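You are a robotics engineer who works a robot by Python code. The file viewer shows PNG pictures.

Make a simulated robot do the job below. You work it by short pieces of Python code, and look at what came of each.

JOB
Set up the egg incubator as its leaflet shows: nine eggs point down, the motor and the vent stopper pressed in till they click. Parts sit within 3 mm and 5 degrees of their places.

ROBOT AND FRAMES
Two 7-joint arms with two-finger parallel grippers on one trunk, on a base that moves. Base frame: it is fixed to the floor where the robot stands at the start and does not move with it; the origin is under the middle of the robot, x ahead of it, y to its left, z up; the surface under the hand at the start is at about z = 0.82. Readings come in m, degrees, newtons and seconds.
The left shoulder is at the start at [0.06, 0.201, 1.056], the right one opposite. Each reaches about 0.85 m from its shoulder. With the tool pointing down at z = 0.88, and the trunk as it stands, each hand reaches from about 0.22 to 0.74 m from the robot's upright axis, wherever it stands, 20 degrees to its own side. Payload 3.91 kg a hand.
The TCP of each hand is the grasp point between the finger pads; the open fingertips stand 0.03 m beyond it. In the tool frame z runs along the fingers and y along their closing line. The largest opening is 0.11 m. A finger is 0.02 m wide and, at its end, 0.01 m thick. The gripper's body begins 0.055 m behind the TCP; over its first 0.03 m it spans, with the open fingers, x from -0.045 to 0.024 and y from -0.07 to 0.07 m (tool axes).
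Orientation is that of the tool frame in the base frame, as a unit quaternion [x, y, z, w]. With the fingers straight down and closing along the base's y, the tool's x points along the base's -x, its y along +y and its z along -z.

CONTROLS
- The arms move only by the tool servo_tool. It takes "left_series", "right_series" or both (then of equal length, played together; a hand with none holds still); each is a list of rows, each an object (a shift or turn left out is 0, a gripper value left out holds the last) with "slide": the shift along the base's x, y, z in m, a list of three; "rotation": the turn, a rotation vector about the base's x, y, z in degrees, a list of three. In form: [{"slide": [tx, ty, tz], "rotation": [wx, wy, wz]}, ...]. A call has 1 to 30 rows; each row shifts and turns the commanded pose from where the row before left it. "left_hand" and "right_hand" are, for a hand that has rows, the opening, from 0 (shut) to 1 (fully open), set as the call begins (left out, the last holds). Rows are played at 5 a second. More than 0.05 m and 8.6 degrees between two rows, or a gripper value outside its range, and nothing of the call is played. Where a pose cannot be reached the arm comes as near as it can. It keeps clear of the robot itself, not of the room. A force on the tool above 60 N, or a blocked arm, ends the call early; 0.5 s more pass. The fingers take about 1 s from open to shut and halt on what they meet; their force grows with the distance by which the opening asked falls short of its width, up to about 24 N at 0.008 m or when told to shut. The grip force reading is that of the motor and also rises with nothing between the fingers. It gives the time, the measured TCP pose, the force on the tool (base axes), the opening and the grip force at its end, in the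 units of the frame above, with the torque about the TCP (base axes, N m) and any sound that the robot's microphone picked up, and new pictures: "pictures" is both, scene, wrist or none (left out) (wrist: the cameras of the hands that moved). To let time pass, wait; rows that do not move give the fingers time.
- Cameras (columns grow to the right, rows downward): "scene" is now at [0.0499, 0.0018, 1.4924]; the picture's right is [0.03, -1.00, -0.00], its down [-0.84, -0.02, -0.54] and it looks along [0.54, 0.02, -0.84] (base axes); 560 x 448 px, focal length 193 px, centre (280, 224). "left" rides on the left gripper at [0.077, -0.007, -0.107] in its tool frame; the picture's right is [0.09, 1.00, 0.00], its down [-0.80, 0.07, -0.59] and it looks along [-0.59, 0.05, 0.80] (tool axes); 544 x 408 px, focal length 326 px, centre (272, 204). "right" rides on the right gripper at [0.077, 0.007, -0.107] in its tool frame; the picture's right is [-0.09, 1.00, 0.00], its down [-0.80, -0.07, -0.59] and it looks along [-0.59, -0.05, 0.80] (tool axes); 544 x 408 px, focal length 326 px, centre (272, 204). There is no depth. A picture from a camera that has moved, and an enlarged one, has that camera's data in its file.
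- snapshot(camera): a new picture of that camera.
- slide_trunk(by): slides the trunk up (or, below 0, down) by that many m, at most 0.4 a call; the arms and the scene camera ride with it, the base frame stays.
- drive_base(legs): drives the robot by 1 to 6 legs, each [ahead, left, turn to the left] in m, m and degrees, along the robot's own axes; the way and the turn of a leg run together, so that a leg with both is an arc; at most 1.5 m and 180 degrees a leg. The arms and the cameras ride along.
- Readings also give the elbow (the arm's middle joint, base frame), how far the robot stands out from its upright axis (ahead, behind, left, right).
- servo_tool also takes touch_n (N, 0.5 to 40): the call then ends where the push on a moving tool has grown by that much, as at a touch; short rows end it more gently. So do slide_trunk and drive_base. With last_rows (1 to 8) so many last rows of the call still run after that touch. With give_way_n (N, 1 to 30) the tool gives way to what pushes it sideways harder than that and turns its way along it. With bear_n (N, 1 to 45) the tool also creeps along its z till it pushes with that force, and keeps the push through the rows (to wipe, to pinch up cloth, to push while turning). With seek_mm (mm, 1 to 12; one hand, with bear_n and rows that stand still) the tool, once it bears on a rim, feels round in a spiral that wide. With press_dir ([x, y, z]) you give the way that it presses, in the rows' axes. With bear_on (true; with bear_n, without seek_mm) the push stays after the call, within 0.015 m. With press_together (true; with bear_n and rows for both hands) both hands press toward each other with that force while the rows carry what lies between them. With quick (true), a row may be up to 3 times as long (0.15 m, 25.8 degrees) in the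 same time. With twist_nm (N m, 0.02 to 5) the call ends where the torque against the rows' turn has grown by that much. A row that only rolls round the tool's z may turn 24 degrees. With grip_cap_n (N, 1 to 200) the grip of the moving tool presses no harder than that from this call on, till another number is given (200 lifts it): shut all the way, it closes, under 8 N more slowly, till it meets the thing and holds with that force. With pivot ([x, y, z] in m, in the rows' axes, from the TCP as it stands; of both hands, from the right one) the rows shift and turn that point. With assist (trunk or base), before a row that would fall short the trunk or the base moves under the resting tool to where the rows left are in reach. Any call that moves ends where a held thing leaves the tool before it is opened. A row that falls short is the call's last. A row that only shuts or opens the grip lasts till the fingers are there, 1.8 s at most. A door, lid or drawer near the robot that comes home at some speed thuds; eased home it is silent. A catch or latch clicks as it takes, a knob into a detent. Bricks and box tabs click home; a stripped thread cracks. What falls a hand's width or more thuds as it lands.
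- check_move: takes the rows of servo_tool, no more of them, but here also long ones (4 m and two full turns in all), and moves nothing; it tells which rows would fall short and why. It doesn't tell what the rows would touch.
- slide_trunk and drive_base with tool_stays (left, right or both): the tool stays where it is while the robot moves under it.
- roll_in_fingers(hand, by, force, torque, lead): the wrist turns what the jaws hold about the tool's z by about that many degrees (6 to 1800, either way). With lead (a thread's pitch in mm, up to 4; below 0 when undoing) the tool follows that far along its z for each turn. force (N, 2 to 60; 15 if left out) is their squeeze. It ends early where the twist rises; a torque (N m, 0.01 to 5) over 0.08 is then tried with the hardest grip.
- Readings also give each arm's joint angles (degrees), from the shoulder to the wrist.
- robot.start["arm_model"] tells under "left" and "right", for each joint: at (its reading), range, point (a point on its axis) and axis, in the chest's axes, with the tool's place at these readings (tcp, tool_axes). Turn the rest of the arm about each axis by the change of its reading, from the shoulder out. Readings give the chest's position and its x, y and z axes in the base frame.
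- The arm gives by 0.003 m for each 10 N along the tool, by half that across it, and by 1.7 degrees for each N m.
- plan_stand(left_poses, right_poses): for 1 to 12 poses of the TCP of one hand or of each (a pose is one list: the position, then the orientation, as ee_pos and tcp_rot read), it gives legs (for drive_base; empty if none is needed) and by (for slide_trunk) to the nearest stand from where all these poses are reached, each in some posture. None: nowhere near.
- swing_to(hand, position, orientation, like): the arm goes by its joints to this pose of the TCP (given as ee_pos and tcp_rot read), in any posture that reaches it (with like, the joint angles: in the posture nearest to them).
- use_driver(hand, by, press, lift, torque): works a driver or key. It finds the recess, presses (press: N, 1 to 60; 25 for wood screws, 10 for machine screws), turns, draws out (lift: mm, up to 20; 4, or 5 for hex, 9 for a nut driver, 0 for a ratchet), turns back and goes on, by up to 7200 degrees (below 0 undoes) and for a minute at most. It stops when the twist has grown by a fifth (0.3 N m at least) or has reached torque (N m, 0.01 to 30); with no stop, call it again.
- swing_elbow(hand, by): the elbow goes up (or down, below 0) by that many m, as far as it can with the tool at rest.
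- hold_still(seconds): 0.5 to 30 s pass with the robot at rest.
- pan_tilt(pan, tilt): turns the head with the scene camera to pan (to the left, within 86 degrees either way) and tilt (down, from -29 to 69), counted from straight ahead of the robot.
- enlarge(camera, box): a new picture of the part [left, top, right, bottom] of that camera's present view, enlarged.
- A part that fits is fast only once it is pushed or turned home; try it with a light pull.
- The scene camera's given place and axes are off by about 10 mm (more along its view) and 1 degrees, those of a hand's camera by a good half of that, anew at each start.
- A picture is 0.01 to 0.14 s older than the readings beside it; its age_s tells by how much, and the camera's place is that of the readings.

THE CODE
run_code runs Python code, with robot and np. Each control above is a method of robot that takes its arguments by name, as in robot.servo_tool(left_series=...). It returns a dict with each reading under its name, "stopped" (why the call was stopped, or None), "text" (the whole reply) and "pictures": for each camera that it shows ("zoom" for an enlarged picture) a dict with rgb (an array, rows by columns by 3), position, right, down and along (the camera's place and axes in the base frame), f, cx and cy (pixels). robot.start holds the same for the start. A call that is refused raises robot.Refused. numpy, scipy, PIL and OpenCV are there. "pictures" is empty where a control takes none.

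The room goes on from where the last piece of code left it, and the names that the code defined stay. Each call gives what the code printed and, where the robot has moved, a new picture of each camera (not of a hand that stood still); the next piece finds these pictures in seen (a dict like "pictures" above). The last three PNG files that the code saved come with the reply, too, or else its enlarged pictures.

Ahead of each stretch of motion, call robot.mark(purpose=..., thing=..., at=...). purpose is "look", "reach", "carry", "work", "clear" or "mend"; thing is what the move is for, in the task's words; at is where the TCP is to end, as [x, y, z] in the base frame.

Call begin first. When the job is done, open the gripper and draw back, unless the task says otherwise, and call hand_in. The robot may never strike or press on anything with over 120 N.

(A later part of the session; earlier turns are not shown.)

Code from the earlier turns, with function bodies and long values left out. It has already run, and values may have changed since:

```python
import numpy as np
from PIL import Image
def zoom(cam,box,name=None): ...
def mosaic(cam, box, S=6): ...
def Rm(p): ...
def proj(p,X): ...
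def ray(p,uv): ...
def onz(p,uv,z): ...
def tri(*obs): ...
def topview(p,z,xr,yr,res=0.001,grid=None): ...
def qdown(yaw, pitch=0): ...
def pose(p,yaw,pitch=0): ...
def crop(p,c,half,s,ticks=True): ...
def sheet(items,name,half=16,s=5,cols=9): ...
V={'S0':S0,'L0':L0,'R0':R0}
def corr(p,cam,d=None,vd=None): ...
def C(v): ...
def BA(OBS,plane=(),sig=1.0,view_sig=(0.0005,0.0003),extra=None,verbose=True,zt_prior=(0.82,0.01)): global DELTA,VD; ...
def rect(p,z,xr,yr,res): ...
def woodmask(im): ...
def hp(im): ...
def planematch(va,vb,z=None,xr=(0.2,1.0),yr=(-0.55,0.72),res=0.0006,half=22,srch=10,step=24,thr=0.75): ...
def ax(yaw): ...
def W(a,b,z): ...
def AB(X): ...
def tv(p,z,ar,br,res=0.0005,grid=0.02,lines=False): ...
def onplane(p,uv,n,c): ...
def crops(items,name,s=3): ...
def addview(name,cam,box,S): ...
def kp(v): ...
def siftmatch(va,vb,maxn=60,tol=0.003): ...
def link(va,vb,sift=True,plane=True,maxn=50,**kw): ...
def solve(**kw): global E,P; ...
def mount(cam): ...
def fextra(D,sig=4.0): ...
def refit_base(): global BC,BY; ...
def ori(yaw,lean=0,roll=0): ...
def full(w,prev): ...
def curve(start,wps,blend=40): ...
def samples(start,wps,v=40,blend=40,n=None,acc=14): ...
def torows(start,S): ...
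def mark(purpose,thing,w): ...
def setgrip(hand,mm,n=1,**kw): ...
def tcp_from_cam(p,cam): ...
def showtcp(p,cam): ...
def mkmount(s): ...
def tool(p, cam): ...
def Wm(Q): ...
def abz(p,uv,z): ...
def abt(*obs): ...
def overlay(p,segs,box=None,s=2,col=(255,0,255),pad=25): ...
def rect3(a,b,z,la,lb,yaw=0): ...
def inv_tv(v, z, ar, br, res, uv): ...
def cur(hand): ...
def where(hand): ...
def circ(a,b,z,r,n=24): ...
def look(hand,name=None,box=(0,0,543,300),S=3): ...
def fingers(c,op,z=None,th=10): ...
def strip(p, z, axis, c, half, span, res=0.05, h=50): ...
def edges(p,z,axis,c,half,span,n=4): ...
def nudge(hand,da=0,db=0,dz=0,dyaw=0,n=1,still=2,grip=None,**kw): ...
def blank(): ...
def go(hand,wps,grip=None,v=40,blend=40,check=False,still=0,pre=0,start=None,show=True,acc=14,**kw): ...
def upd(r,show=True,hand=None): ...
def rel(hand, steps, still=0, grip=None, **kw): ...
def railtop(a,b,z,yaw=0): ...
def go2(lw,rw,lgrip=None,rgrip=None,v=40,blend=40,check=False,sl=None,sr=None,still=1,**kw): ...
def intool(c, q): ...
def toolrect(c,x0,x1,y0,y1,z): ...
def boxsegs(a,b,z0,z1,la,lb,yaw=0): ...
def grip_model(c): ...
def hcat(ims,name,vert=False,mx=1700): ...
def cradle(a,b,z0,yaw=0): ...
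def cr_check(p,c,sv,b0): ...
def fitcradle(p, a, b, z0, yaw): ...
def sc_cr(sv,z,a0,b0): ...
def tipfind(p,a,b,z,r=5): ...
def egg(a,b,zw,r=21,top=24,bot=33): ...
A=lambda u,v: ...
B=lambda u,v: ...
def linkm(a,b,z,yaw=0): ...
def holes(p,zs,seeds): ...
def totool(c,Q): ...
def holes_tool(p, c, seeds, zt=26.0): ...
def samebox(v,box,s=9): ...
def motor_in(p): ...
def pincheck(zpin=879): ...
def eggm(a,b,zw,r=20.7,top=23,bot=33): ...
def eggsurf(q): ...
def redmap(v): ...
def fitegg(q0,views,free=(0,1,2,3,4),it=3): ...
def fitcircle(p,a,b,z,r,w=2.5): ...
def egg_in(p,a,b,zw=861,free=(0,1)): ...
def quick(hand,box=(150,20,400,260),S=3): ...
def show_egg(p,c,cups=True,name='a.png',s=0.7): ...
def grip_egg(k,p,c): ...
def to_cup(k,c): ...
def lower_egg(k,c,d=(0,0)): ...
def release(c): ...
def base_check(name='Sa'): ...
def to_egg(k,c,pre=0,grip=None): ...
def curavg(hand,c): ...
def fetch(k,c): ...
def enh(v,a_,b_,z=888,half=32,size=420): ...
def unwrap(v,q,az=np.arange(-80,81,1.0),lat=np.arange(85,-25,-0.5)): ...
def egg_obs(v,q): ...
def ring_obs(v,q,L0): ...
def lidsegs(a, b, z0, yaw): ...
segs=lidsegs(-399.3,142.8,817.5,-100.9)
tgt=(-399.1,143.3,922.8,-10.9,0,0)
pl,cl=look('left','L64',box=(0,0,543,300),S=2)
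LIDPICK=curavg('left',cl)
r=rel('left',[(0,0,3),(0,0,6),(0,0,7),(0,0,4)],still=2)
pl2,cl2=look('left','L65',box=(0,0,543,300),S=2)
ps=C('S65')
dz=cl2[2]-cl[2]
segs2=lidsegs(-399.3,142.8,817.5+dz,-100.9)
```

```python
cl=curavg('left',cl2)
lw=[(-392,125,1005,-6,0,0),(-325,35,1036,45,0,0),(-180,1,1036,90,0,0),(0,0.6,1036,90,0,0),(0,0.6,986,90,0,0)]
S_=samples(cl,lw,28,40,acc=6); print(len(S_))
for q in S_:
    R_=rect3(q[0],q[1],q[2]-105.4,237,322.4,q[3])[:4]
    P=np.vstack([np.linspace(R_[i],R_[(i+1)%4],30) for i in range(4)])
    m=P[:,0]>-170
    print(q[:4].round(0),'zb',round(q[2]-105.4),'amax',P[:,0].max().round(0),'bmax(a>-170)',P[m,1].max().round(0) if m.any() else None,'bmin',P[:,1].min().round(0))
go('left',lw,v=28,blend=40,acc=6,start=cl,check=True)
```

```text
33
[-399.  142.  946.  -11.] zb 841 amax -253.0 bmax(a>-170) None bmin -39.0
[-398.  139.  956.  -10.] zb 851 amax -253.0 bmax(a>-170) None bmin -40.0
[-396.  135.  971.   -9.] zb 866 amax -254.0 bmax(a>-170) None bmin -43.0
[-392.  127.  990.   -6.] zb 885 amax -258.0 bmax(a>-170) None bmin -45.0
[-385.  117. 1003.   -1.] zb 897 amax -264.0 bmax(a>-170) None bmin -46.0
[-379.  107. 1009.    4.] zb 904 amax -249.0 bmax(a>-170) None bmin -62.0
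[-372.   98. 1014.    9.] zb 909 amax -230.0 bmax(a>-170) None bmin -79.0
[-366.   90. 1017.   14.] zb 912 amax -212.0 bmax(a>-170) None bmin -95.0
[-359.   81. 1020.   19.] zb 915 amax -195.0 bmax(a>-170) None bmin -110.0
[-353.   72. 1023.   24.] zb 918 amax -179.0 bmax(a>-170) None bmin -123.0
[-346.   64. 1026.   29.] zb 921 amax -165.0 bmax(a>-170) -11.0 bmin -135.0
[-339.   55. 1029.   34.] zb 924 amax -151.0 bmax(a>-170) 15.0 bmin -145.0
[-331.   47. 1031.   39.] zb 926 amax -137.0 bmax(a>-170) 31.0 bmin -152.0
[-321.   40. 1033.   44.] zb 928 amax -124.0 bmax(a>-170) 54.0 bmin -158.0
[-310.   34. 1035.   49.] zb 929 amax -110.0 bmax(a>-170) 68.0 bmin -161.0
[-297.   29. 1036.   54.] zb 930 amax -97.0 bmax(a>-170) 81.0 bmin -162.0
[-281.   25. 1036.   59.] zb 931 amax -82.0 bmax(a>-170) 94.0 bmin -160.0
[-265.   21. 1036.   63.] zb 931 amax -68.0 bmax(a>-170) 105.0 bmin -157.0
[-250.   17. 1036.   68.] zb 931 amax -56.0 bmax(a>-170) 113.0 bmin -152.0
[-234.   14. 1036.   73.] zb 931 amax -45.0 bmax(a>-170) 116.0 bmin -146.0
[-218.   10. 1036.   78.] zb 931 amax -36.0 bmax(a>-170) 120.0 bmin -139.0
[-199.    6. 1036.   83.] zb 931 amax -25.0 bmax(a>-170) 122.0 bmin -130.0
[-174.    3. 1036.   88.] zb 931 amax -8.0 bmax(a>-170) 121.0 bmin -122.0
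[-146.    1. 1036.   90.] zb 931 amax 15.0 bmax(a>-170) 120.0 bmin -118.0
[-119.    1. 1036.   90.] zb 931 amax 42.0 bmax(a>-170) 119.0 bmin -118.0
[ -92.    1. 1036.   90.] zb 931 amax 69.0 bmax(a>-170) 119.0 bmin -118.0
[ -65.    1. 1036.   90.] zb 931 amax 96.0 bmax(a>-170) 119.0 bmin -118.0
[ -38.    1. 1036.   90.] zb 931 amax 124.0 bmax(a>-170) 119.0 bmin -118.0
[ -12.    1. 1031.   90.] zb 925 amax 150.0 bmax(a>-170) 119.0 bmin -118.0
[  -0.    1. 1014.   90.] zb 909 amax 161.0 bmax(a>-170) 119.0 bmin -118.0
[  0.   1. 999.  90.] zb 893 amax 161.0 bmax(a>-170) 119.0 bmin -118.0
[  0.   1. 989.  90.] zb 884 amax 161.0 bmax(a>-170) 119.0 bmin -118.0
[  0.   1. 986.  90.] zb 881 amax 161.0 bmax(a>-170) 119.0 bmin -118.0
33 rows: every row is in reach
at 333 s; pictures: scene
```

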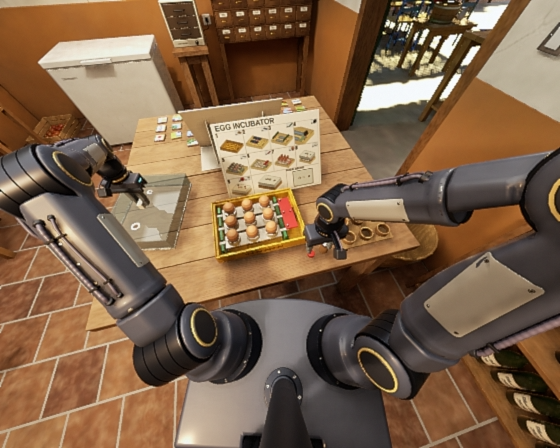

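```python
lw[-1]=(0,0.6,987,90,0,0)
print(len(samples(cl,lw,33,40,acc=6)))
r=go('left',lw,v=33,blend=40,acc=6,start=cl,still=1); print(r.get('heard'))
pl,cl=look('left','L66',box=(0,0,543,300),S=3)
pr,cr=look('right','R66',box=(200,100,460,290),S=4)
addview('S66','scene',[200,170,320,280],6); ps=C('S66')
hcat([Image.fromarray(pl['rgb'])],'a.png'); hcat([Image.fromarray(pr['rgb'])],'b.png')
hcat([overlay(ps,lidsegs(cl[0],cl[1],cl[2]-105.4,cl[3]-90),box=(0,0,720,660),s=2)],'c.png')
```

```text
29
left ab [  1.3   2.1 987.2] ypr [89.8  0.2  0.6] open 0.0175 gf 24.4 Fabz [-0.2 -0.4 -5.1] Tabz [-0.02 -0.01 -0.03] q [-32  34 -20  94 -10  59 126]
t 340.3 stopped None 
None
left at [  1.2    1.33 987.17  89.88  -0.06   0.44]
right at [ 169.56 -195.14  945.02    0.43    0.35    0.4 ]
at 340 s; pictures: scene, left, a.png, b.png, c.png
```

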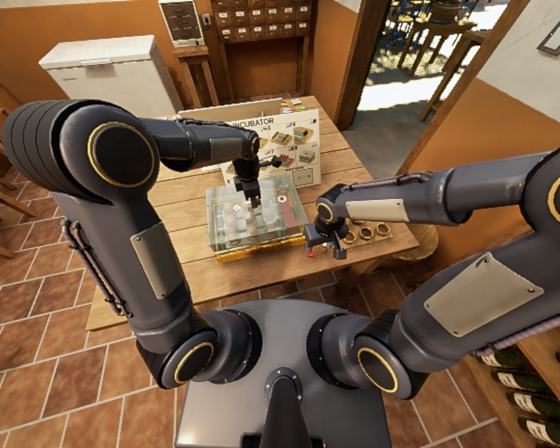

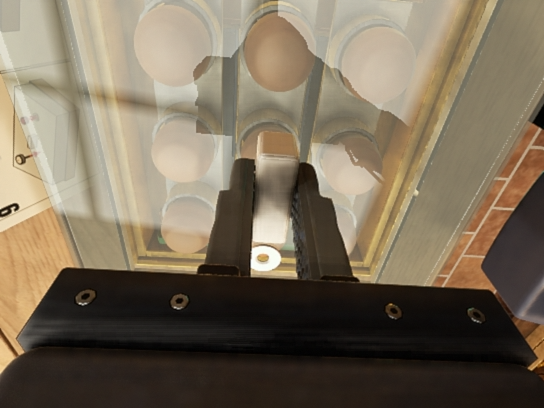

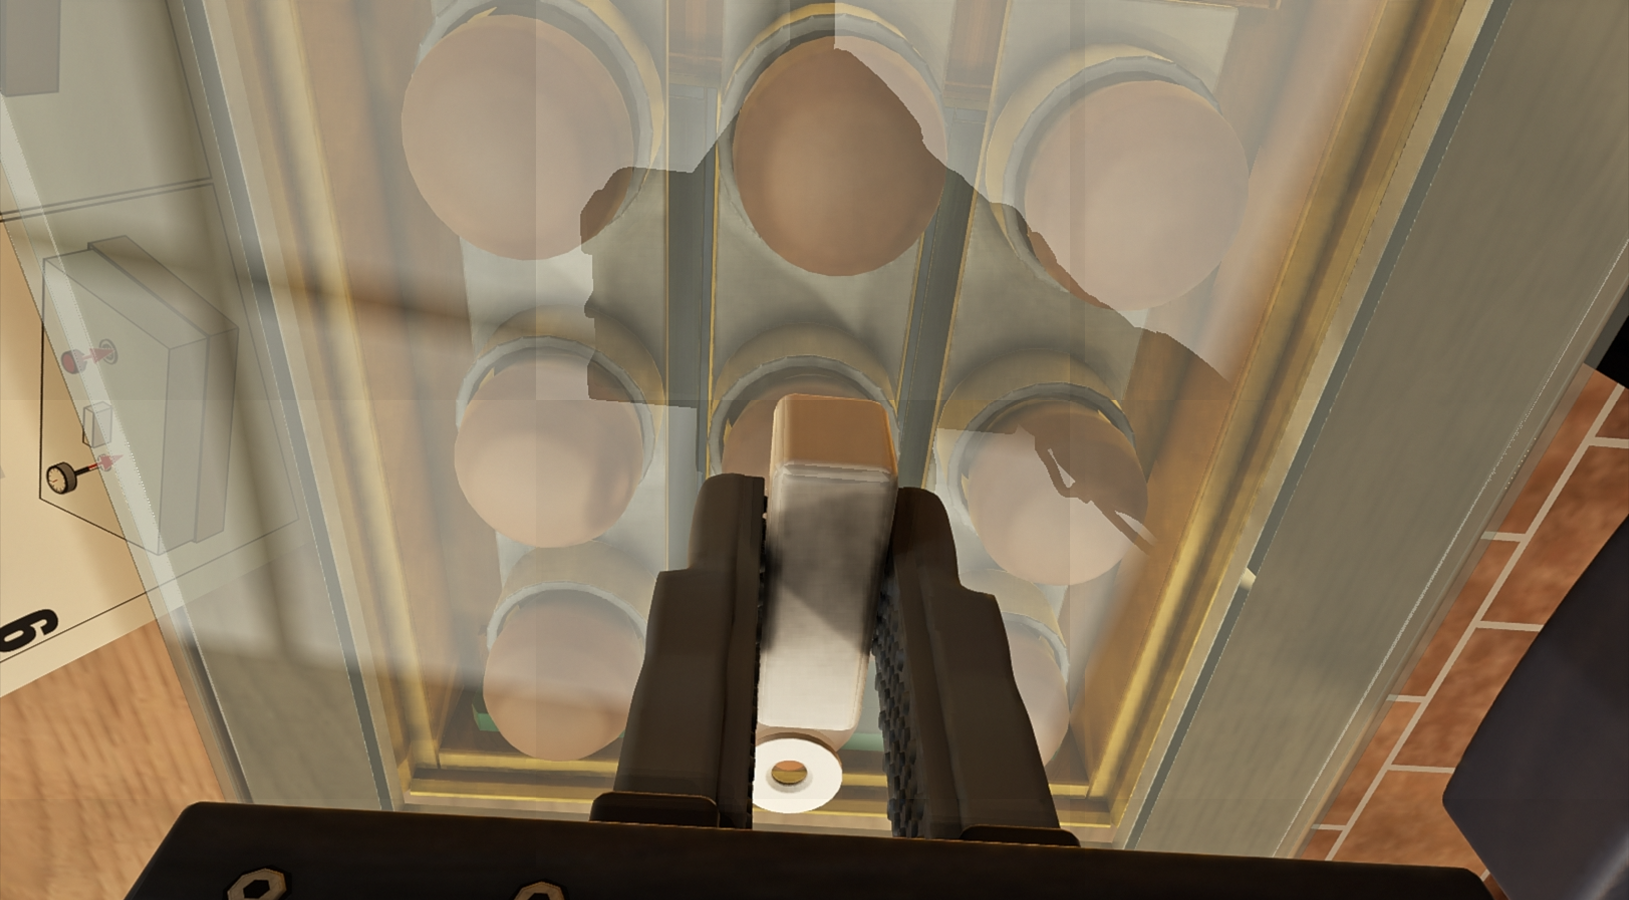

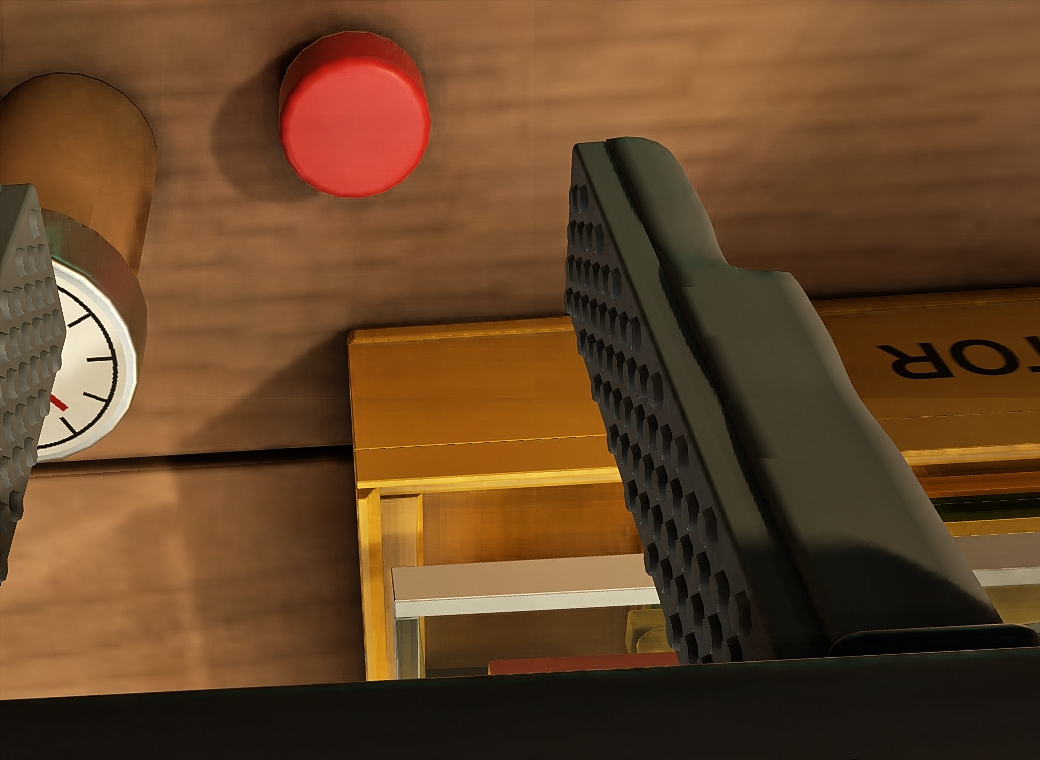

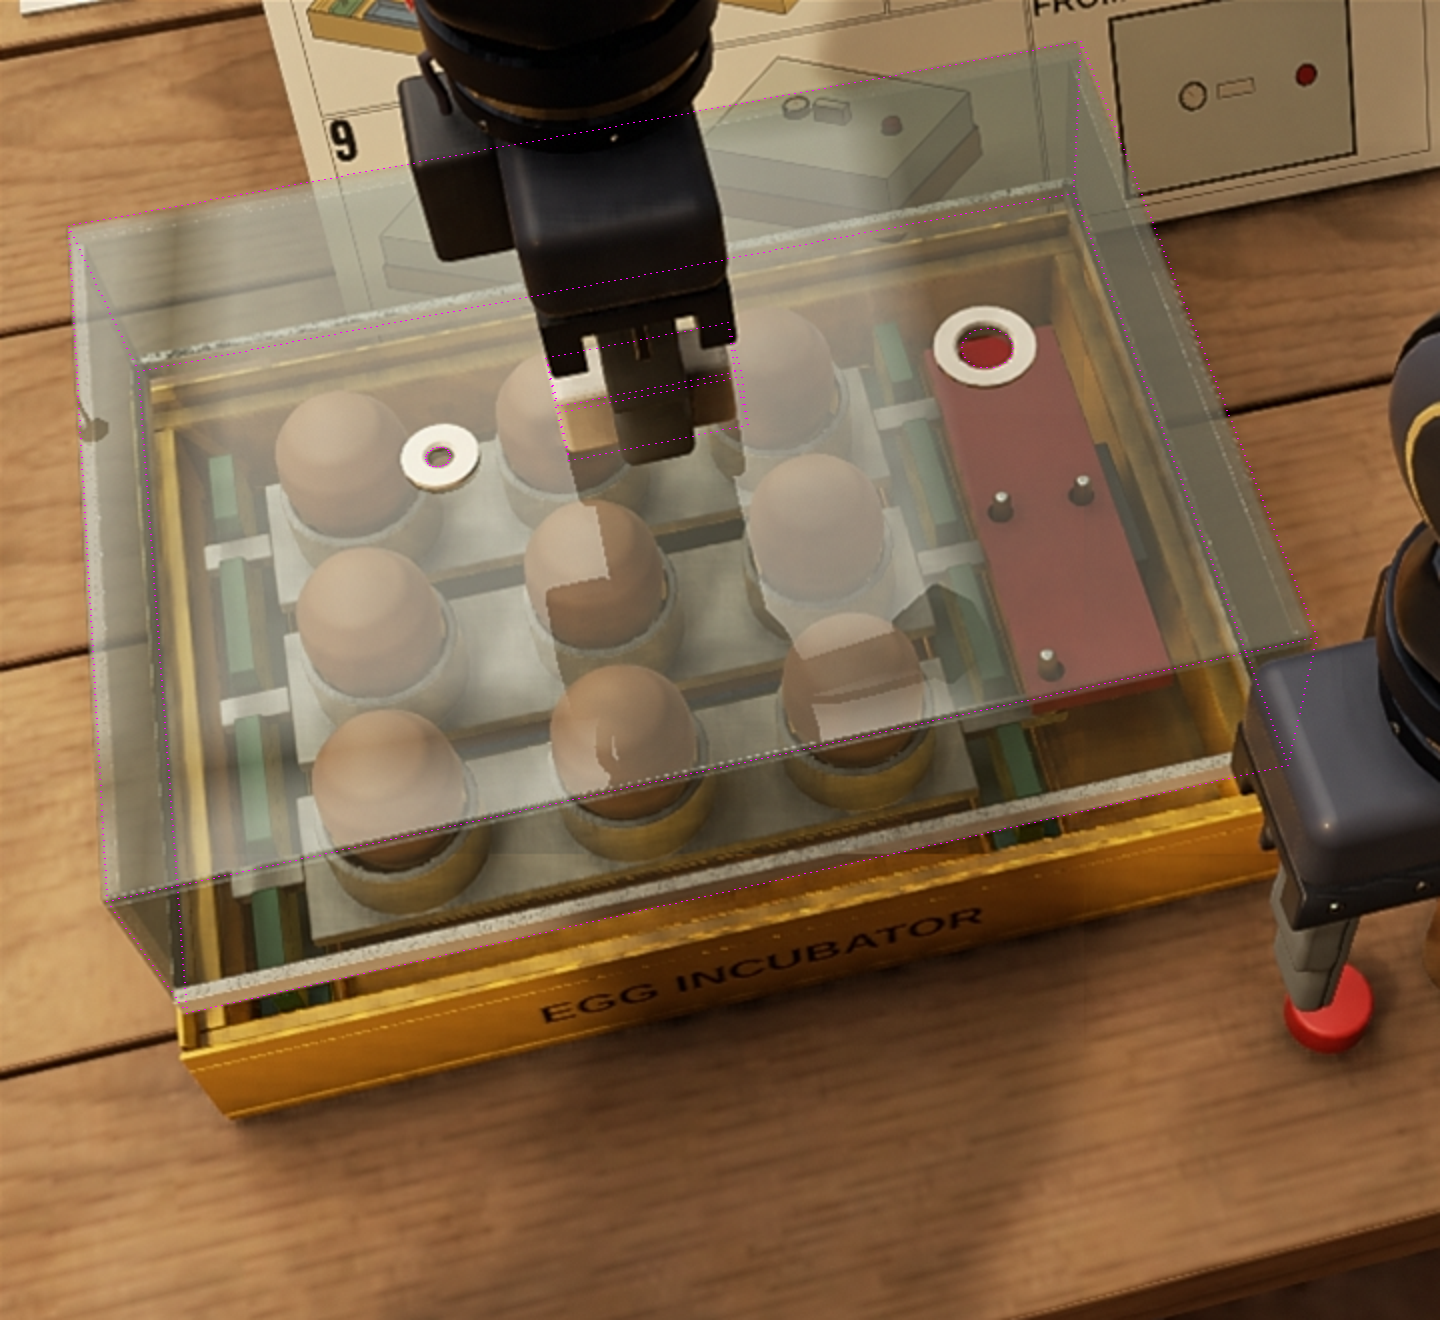

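```python
pr=C('R66'); pl=C('L66'); ps=C('S66')
zb=cl[2]-105.4
def P(p,u,v,z): return abz(p,(u,v),z)[:2].round(1)
print('zb',zb)
print('right cam: lid outer corner bottom',P(pr,391,567,zb),' top of band',P(pr,395,601,zb+4))
print('right cam: base outer top corner',P(pr,356,481,869.5),'inner',P(pr,379,495,869.5))
ims=[tv(pr,z/1e3,(0.135,0.175),(-0.135,-0.100),res=0.00006,grid=0.005) for z in (869.5,zb)]
hcat(ims,'a.png')
ims=[tv(pl,z/1e3,(-0.17,0.08),br,res=0.00016,grid=0.01) for br in ((0.10,0.135),(-0.135,-0.10)) for z in (869.5,zb)]
hcat(ims,'b.png',vert=True)
```

```text
zb 881.7710357321384
right cam: lid outer corner bottom [ 160.1 -114.3]  top of band [ 159.7 -110.2]
right cam: base outer top corner [ 165.  -123.2] inner [ 161.2 -119.8]
at 340 s; pictures: a.png, b.png
```

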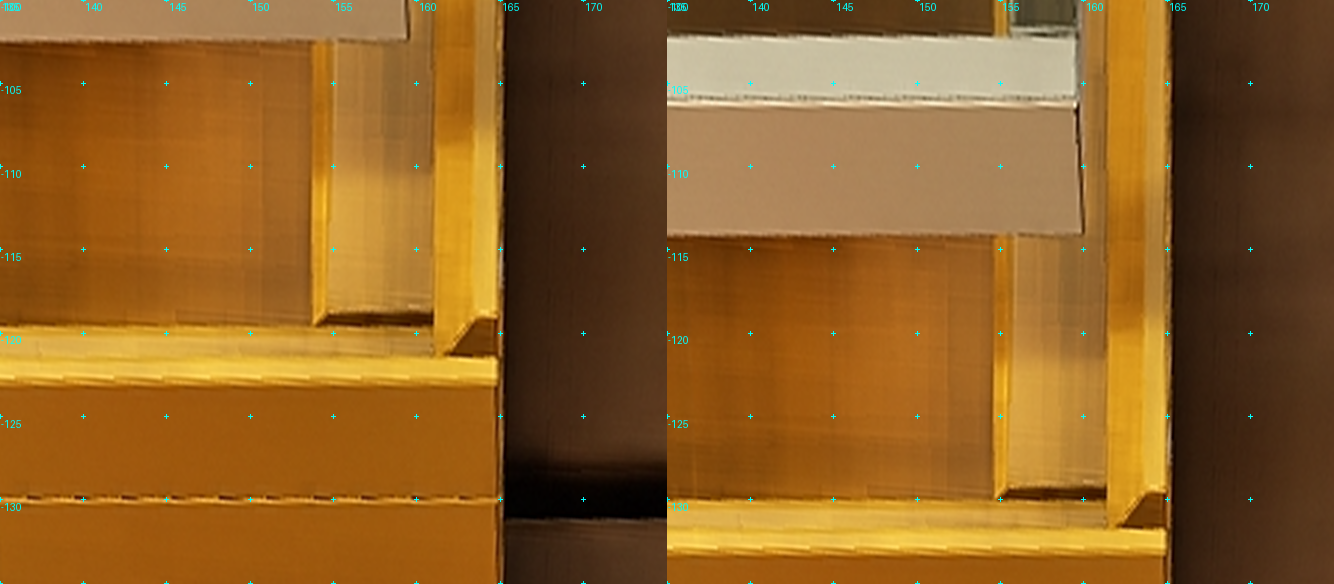

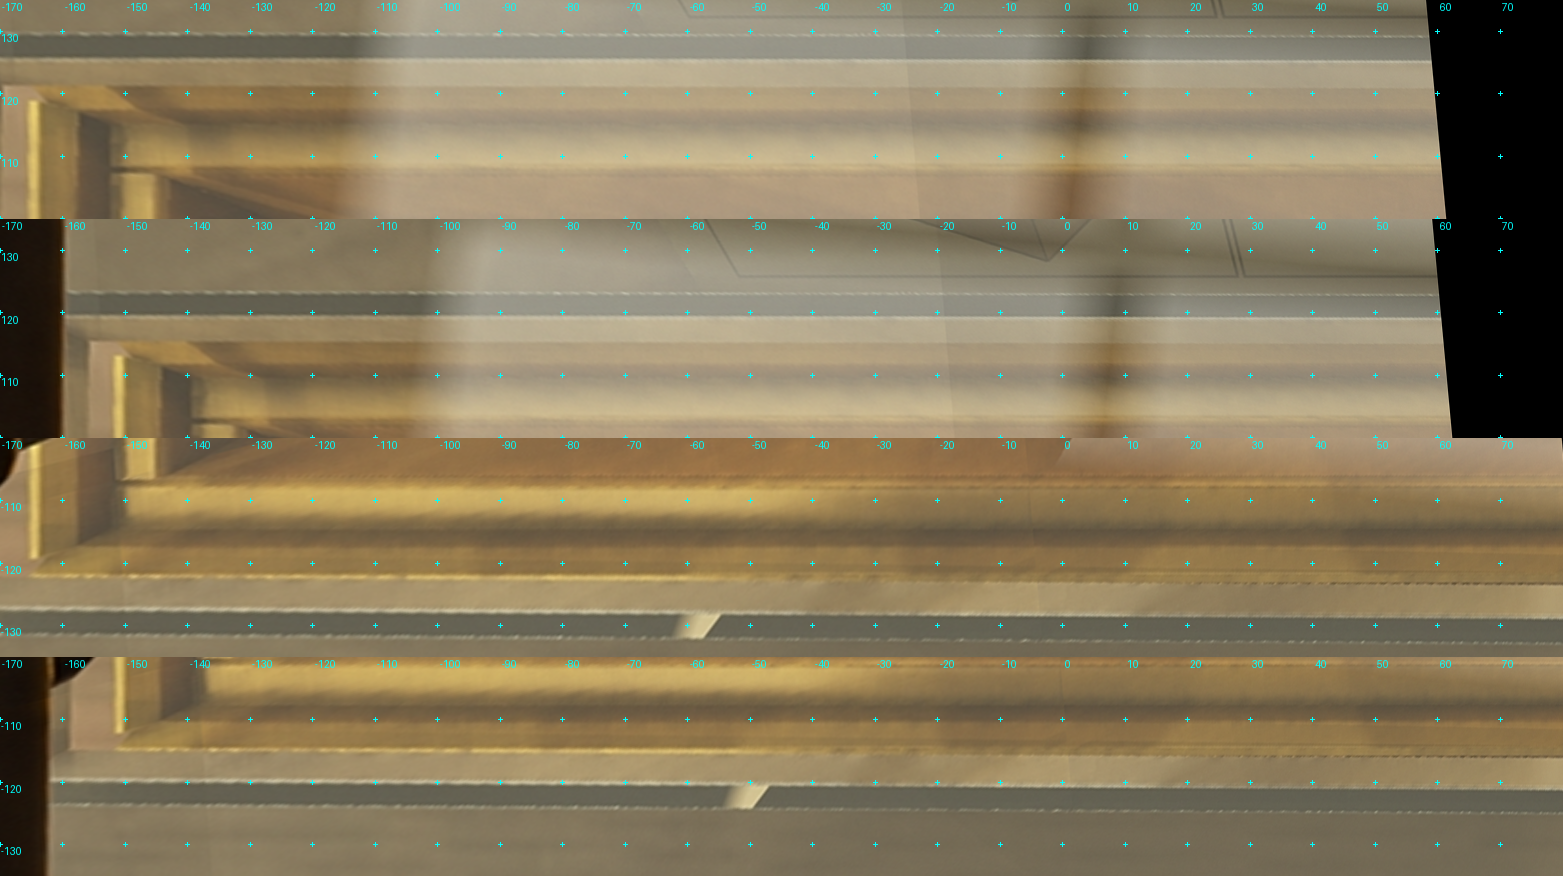

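```python
print('cam',(AB(pl['position'])*1e3).round(1),(AB(pr['position'])*1e3).round(1),LIDPICK.round(2),cl.round(2))
for span in ((-140,-115),(-90,-65),(-40,-15),(20,50)):
    print(span,'ledge far',edges(pl,858.5,'b',114,4,span,3),'near',edges(pl,858.5,'b',-113,4,span,3))
    print('     lid far',edges(pl,zb+2.3-1.25,'b',118,7,span,4),'near',edges(pl,zb+2.3+1.25,'b',-118,7,span,4))
for span in ((70,100),(-100,-70)):
    print(span,'ledge -a',edges(pl,858.5,'a',-158,8,span,4),'lid -a',edges(pl,zb+2.3-np.sign(span[0])*0.9,'a',-155,5,span,3))
print('right cam: ledge inner',edges(pr,858.5,'a',156,4,(-112,-108),3),'rim',edges(pr,869.5,'a',163,3.5,(-115,-105),4))
# scene: outer top edges of the lid and base features
ps=C('S66')
hcat([tv(ps,z/1e3,(-0.175,0.175),(-0.135,0.135),res=0.00045,grid=0.02) for z in (869.5,zb+2.3)],'a.png')
```

```text
cam [  87.5   12.6 1096.3] [ 166.2 -265.9 1041.6] [-398.07  143.88  922.91  -10.84    0.1    -0.16] [  1.2    1.33 987.17  89.88  -0.06   0.44]
(-140, -115) ledge far [(111.9, 14), (112.8, 25), (117.7, -9)] near [(-113.7, -29), (-112.9, -21), (-112.1, -17)]
     lid far [(114.9, 37), (119.1, -96), (122.5, 80), (123.0, -34)] near [(-121.3, -84), (-117.9, 144), (-117.3, -73), (-112.4, -73)]
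(-90, -65) ledge far [(111.8, 12), (112.6, 20), (113.4, 14)] near [(-114.1, -36), (-113.6, -30), (-111.8, 22)]
     lid far [(114.8, 32), (119.0, -80), (122.4, 49), (122.8, -32)] near [(-121.6, -79), (-118.2, 159), (-117.6, -70), (-112.6, -101)]
(-40, -15) ledge far [(111.8, 12), (112.5, 20), (113.5, 20)] near [(-114.1, -25), (-113.5, 31), (-112.8, -24)]
     lid far [(114.7, 30), (118.9, -92), (122.3, 45), (122.7, -34)] near [(-122.4, 28), (-121.9, -40), (-118.5, 122), (-117.9, -37)]
(20, 50) ledge far [(111.8, 13), (112.4, 17), (113.4, 23)] near [(-113.5, 42), (-112.9, -20), (-111.7, 29)]
     lid far [(118.3, 48), (118.7, -112), (122.2, 64), (122.5, -50)] near [(-122.3, -49), (-118.9, 107), (-113.9, -30), (-112.1, -39)]
(70, 100) ledge -a [(-164.0, 11), (-161.9, 43), (-156.8, -28)] lid -a [(-158.6, 97), (-154.5, 40), (-150.2, 42)]
(-100, -70) ledge -a [(-161.6, 2), (-159.1, 2), (-157.6, 2), (-156.5, -4)] lid -a [(-158.6, 66), (-157.6, -92), (-150.3, 52)]
right cam: ledge inner [(153.0, 100), (153.3, -37), (153.7, -46)] rim [(161.1, 100), (163.4, 66), (164.8, -160), (165.2, -264)]
at 340 s; pictures: a.png
```

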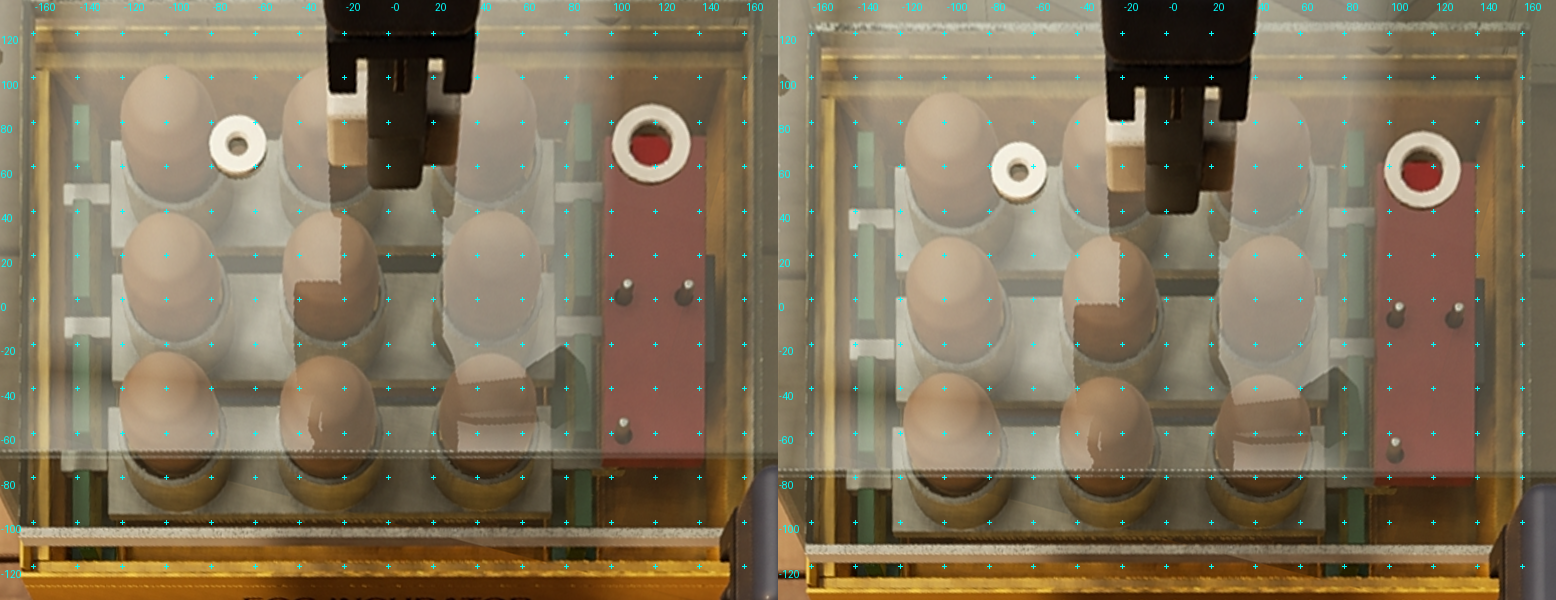

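```python
tgt=(cl[0]-0.3,cl[1]-1.8,cl[2]-10,90.2,0.1,-0.15)
r=go('left',[tgt],v=4,acc=3,start=cl,still=2); print(r.get('heard'))
def lidmeas(name):
    pl,cl=look('left','L'+name,box=(0,0,543,300),S=3); pr,cr=look('right','R'+name,box=(200,100,460,290),S=4)
    zb=cl[2]-103.1; tl=np.radians(cl[5]+0.16)*116; cam=AB(pl['position'])*1e3
    for span in ((-140,-115),(-90,-65),(-40,-15),(20,50)):
        ef=min(edges(pl,zb-tl+8,'b',115,2.5,span,3),key=lambda e:e[1])[0]; en=max(edges(pl,zb+tl+8,'b',-114,2.5,span,3),key=lambda e:e[1])[0]
        print(span,'ledge',edges(pl,858.5,'b',113,2.5,span,2),edges(pl,858.5,'b',-113,2.5,span,2),'lid inner',ef,en,'ctr',round((ef+en)/2,2))
    print('right cam rim',edges(pr,869.5,'a',163,3.5,(-117,-114),4))
    hcat([tv(pr,z/1e3,(0.135,0.175),(-0.135,-0.100),res=0.00006,grid=0.005) for z in (869.5,zb+tl)],'a.png')
    return pl,cl,pr
pl,cl,pr=lidmeas('67')
```

```text
left ab [  0.1   1.6 977.1] ypr [90.4 -0.3 -0. ] open 0.0175 gf 23.8 Fabz [-0.1  0.1 -5. ] Tabz [-0.01 -0.02  0.03] q [-32  34 -20  96 -10  57 127]
t 341.6 stopped None 
None
left at [ -0.11  -0.4  977.92  90.53   0.39  -0.07]
right at [ 169.65 -195.1   945.03    0.44    0.35    0.4 ]
(-140, -115) ledge [(112.5, 17), (113.5, 27)] [(-114.7, -26), (-114.0, -17)] lid inner 113.2 -115.8 ctr -1.3
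(-90, -65) ledge [(113.4, 22), (114.2, 16)] [(-115.1, -33), (-112.7, 26)] lid inner 113.5 -114.8 ctr -0.65
(-40, -15) ledge [(113.2, 21), (114.3, 22)] [(-114.4, 37), (-112.6, 24)] lid inner 113.8 -114.9 ctr -0.55
(20, 50) ledge [(113.3, 16), (114.3, 23)] [(-114.3, 44), (-112.5, 30)] lid inner 114.1 -114.2 ctr -0.05
right cam rim [(161.1, 45), (163.5, 200), (164.9, -237), (165.2, -212)]
at 342 s; pictures: scene, left, a.png
```

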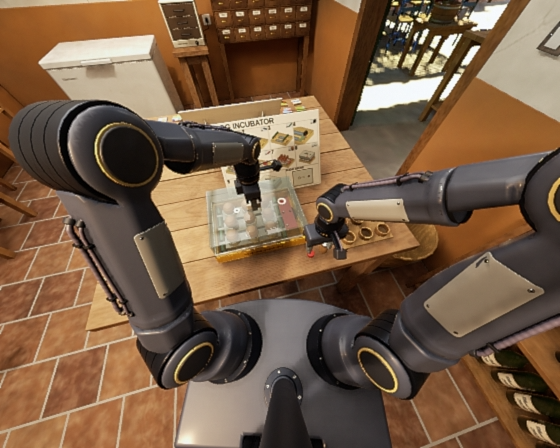

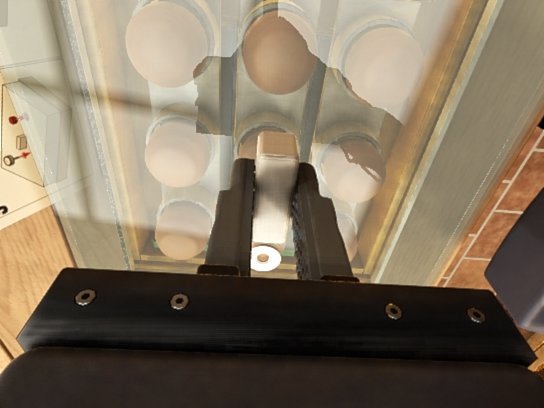

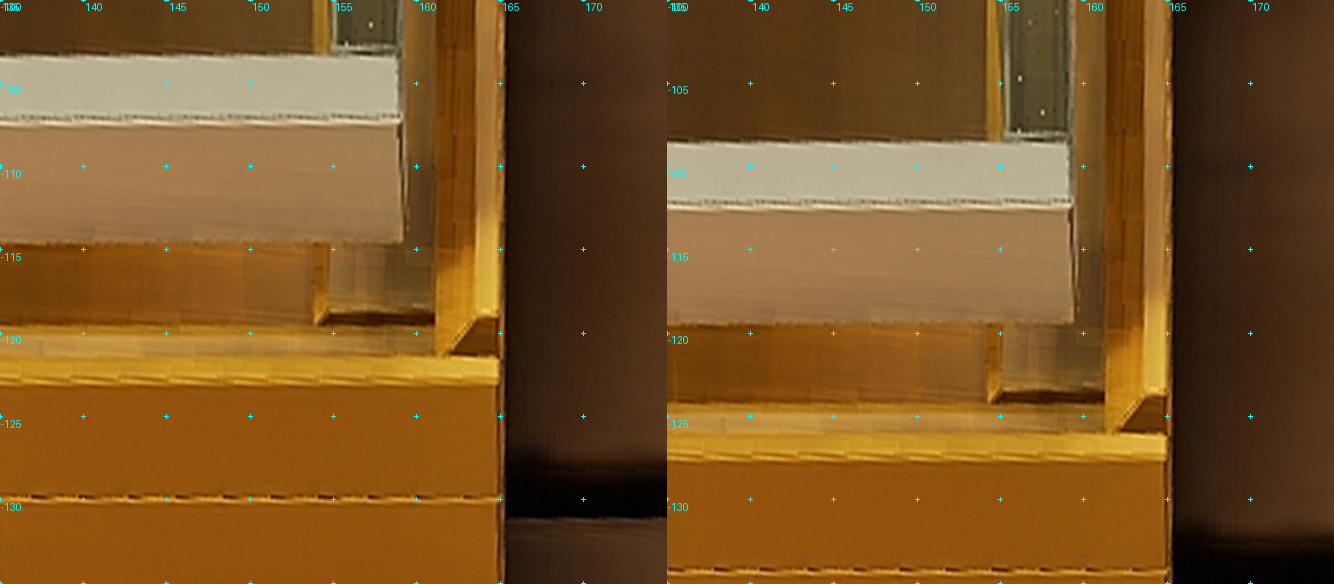

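```python
r=rel('left',[(0.3,0,-2),(0,0,-3),(0,0,-3),(0,0,-2.5),(0,0,-2),(0,0,-1.5),(0,0,-1.5),(0,0,-1.5),(0,0,-1),(0,0,-1),(0,0,-1)],touch_n=4.5); print(r.get('heard'))
pl,cl,pr=lidmeas('68')
addview('S68','scene',[200,170,320,280],6); ps=C('S68')
hcat([overlay(ps,lidsegs(0,0.6,858.5,0),box=(0,0,720,660),s=2)],'c.png')
```

```text
left ab [  0.6  -0.3 964.2] ypr [90.3 -0.1 -0.1] open 0.0175 gf 24.1 Fabz [-0.7  0.4 -4.2] Tabz [-0.18 -0.24 -0.11] q [-32  35 -20  97 -10  55 126]
t 343.8 stopped stopped in row 8 (left hand): the force on the tool changed by as much as was asked; the commanded pose now lies on the row's line, as far along as the tool got 
None
left at [  2.18  -0.12 964.39  90.35   0.15  -0.04]
right at [ 169.63 -195.01  945.03    0.43    0.35    0.4 ]
(-140, -115) ledge [(113.4, -40), (114.8, 23)] [(-113.6, 53), (-112.9, -28)] lid inner 113.6 -114.9 ctr -0.65
(-90, -65) ledge [(113.4, -40), (115.0, 29)] [(-113.6, 65), (-113.0, -25)] lid inner 113.8 -114.7 ctr -0.45
(-40, -15) ledge [(113.4, -55), (115.2, 30)] [(-114.2, -29), (-113.6, 65)] lid inner 114.1 -114.5 ctr -0.2
(20, 50) ledge [(112.9, 18), (113.4, -56)] [(-113.6, 82), (-111.8, 33)] lid inner 114.3 -114.1 ctr 0.1
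right cam rim [(160.8, -329), (163.5, 168), (164.8, -292), (165.2, -245)]
at 344 s; pictures: scene, left, a.png, c.png
```

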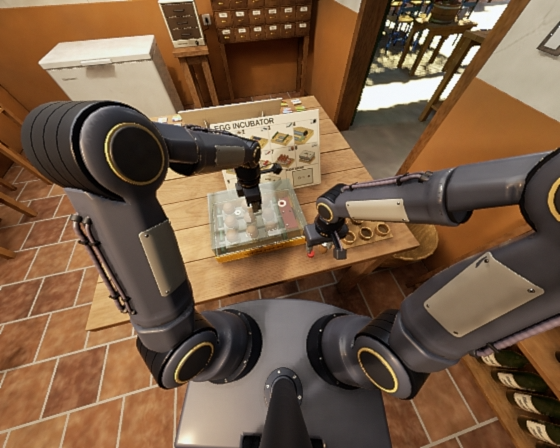

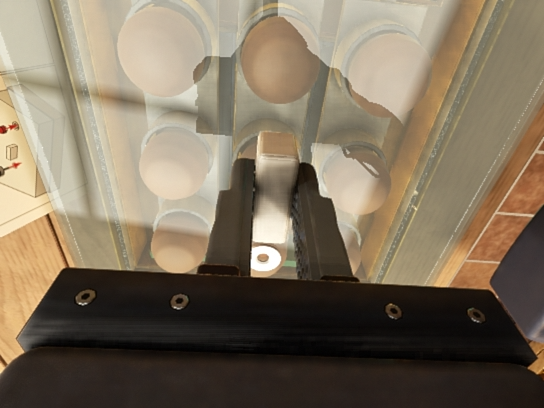

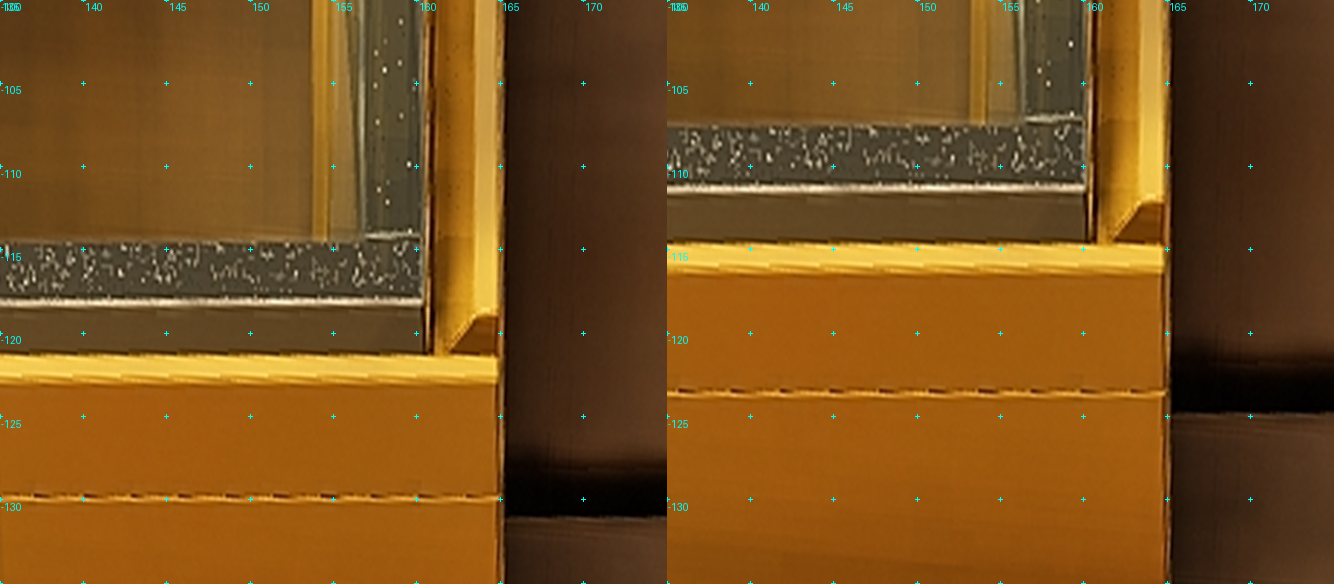

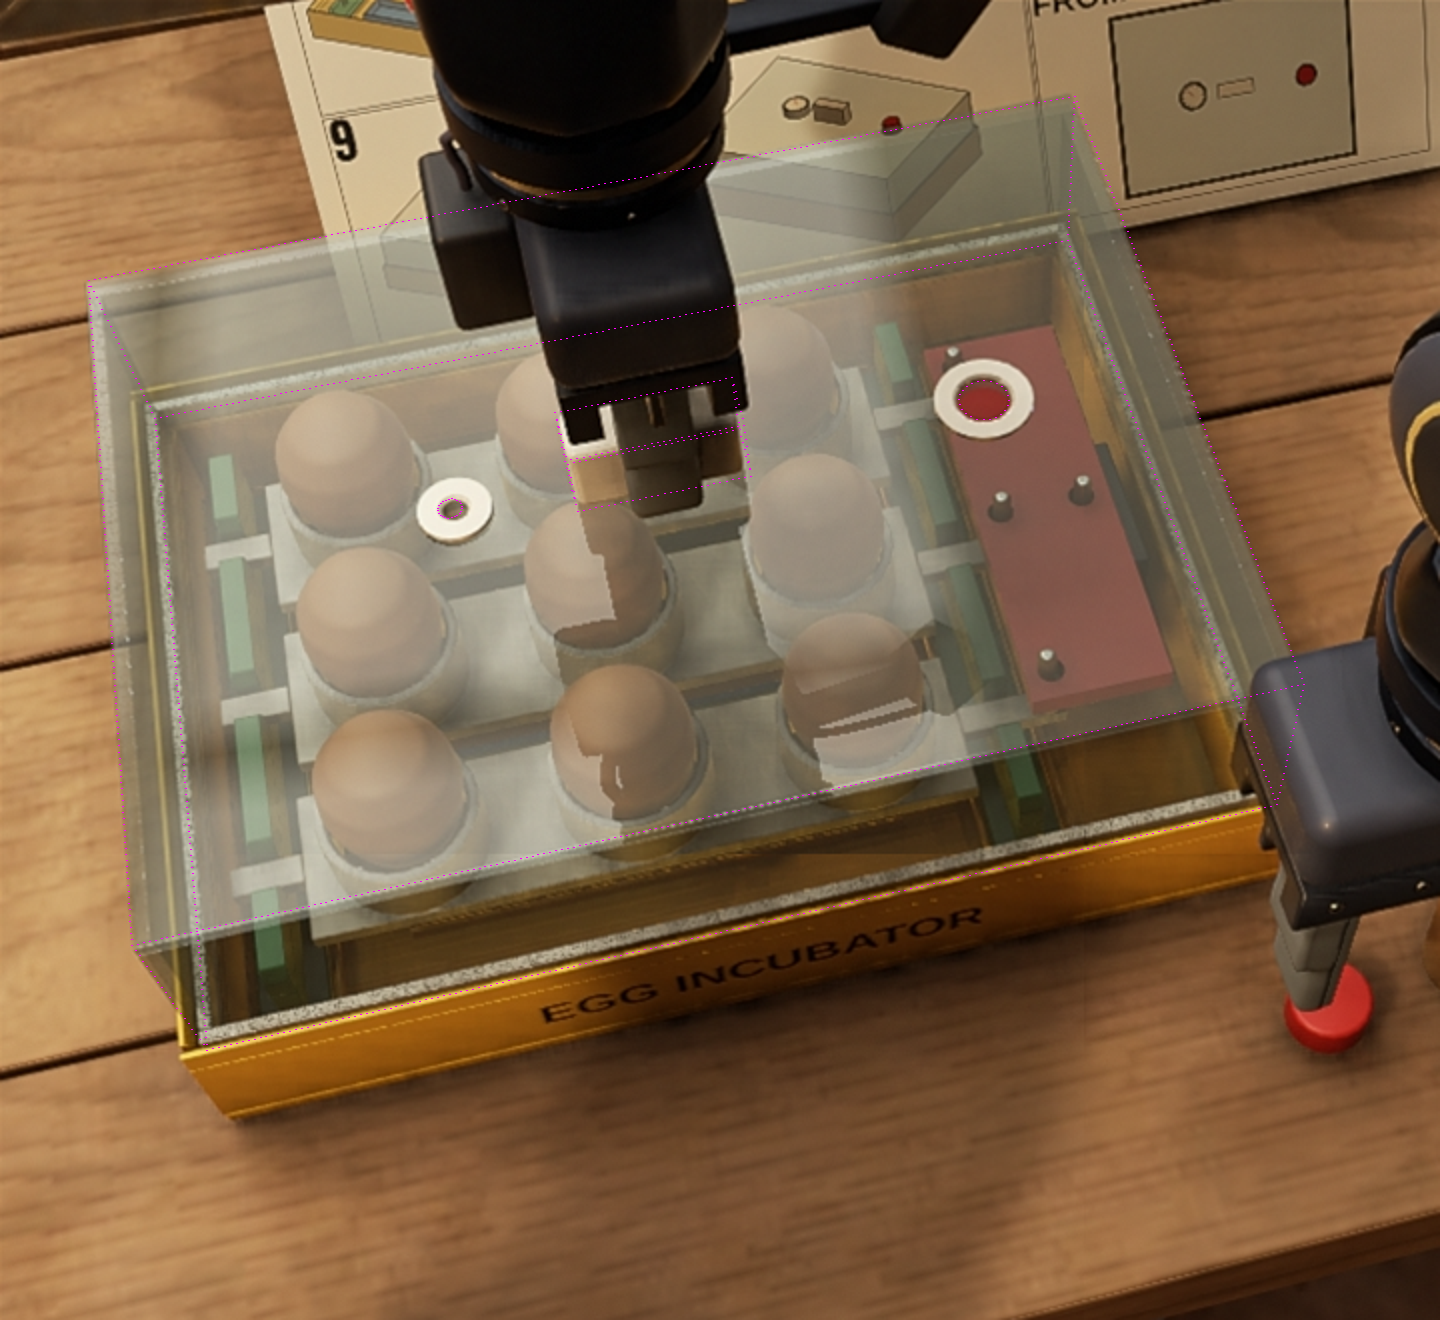

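```python
mark('work','lid',(0,0.6,962))
r=rel('left',[(0,0,-1)]*5,touch_n=11); print(r.get('heard'))
pl,cl,pr=lidmeas('69')
```

```text
left ab [  0.6  -0.3 964.2] ypr [90.3 -0.1 -0.1] open 0.0175 gf 23.9 Fabz [ 0.3  1.  -4.5] Tabz [ 0.05 -0.25 -0.07] q [-32  35 -20  97 -10  55 126]
t 345.3 stopped stopped in row 5 (left hand): the force on the tool changed by as much as was asked; the commanded pose now lies on the row's line, as far along as the tool got 
None
left at [  2.13   0.02 964.39  90.39   0.14  -0.03]
right at [ 169.62 -195.    945.03    0.43    0.35    0.4 ]
(-140, -115) ledge [(113.5, -44), (114.8, 24)] [(-113.6, 53), (-112.9, -29)] lid inner 113.6 -114.9 ctr -0.65
(-90, -65) ledge [(113.4, -42), (115.1, 32)] [(-113.6, 63), (-113.0, -24)] lid inner 113.9 -114.6 ctr -0.35
(-40, -15) ledge [(113.4, -59), (115.3, 27)] [(-114.1, -27), (-113.6, 63)] lid inner 114.2 -114.3 ctr -0.05
(20, 50) ledge [(112.9, 19), (113.4, -57)] [(-113.6, 78), (-111.7, 34)] lid inner 114.5 -114.0 ctr 0.25
right cam rim [(160.9, -340), (163.5, 169), (164.8, -227), (165.3, -334)]
at 345 s; pictures: scene, a.png
```

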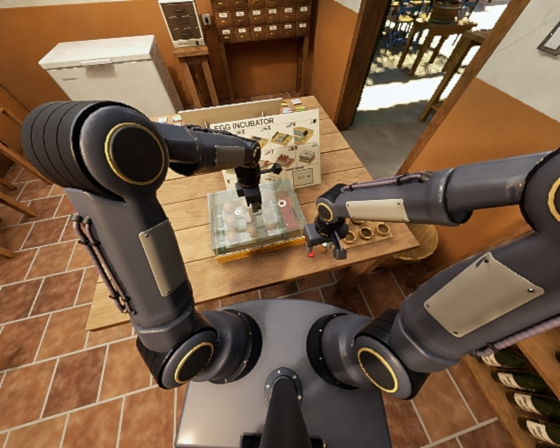

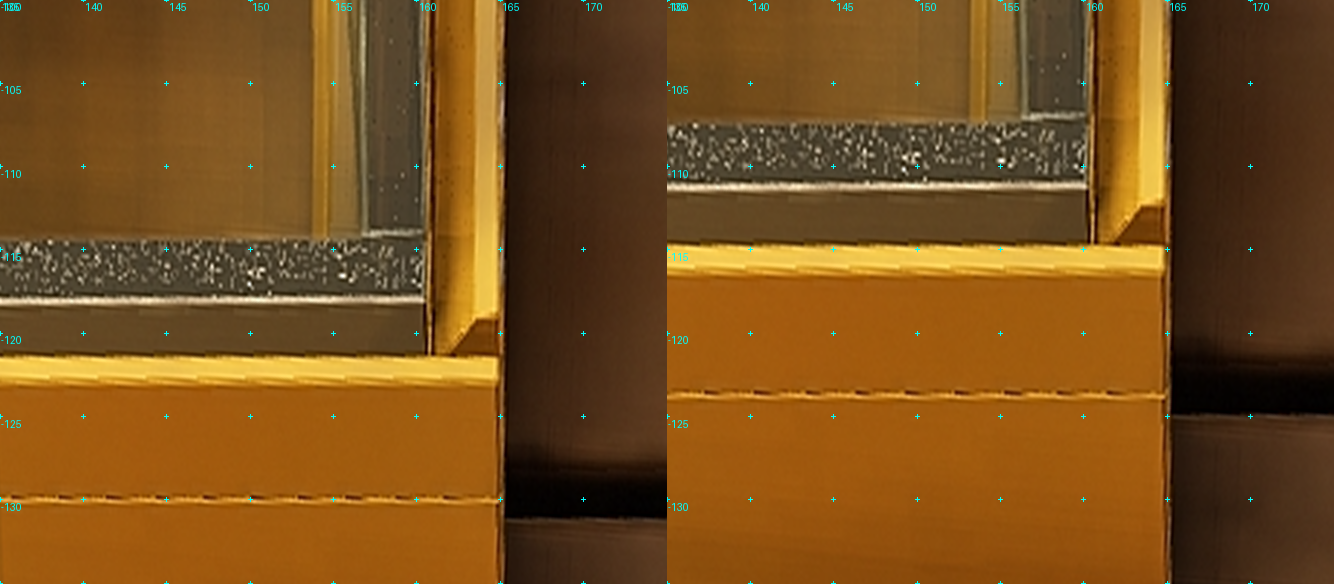

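```python
pr=C('R66'); pa=C('Sa')
print([k for k in V if k.startswith('S')][-30:])
im=Image.fromarray(pa['rgb']).crop((620,460,720,560)).resize((800,800),Image.BICUBIC)
im2=Image.fromarray(pr['rgb']).crop((255,10,455,210)).resize((800,800),Image.BICUBIC)
hcat([im,im2],'a.png')
z=zoom('scene',[218,176,262,200]); z2=zoom('scene',[286,164,316,186])
hcat([Image.fromarray(z['rgb']),Image.fromarray(z2['rgb'])],'b.png')
```

```text
['S18', 'S19', 'S20', 'S23', 'S24', 'S25', 'S26', 'S27', 'S28', 'S29', 'S30', 'S31', 'S32', 'S35', 'S37', 'S38', 'S39', 'S40', 'S42', 'S45', 'S46', 'S47', 'S48', 'Sa', 'S60', 'S61', 'S62', 'S65', 'S66', 'S68']
at 345 s; pictures: a.png, b.png
```

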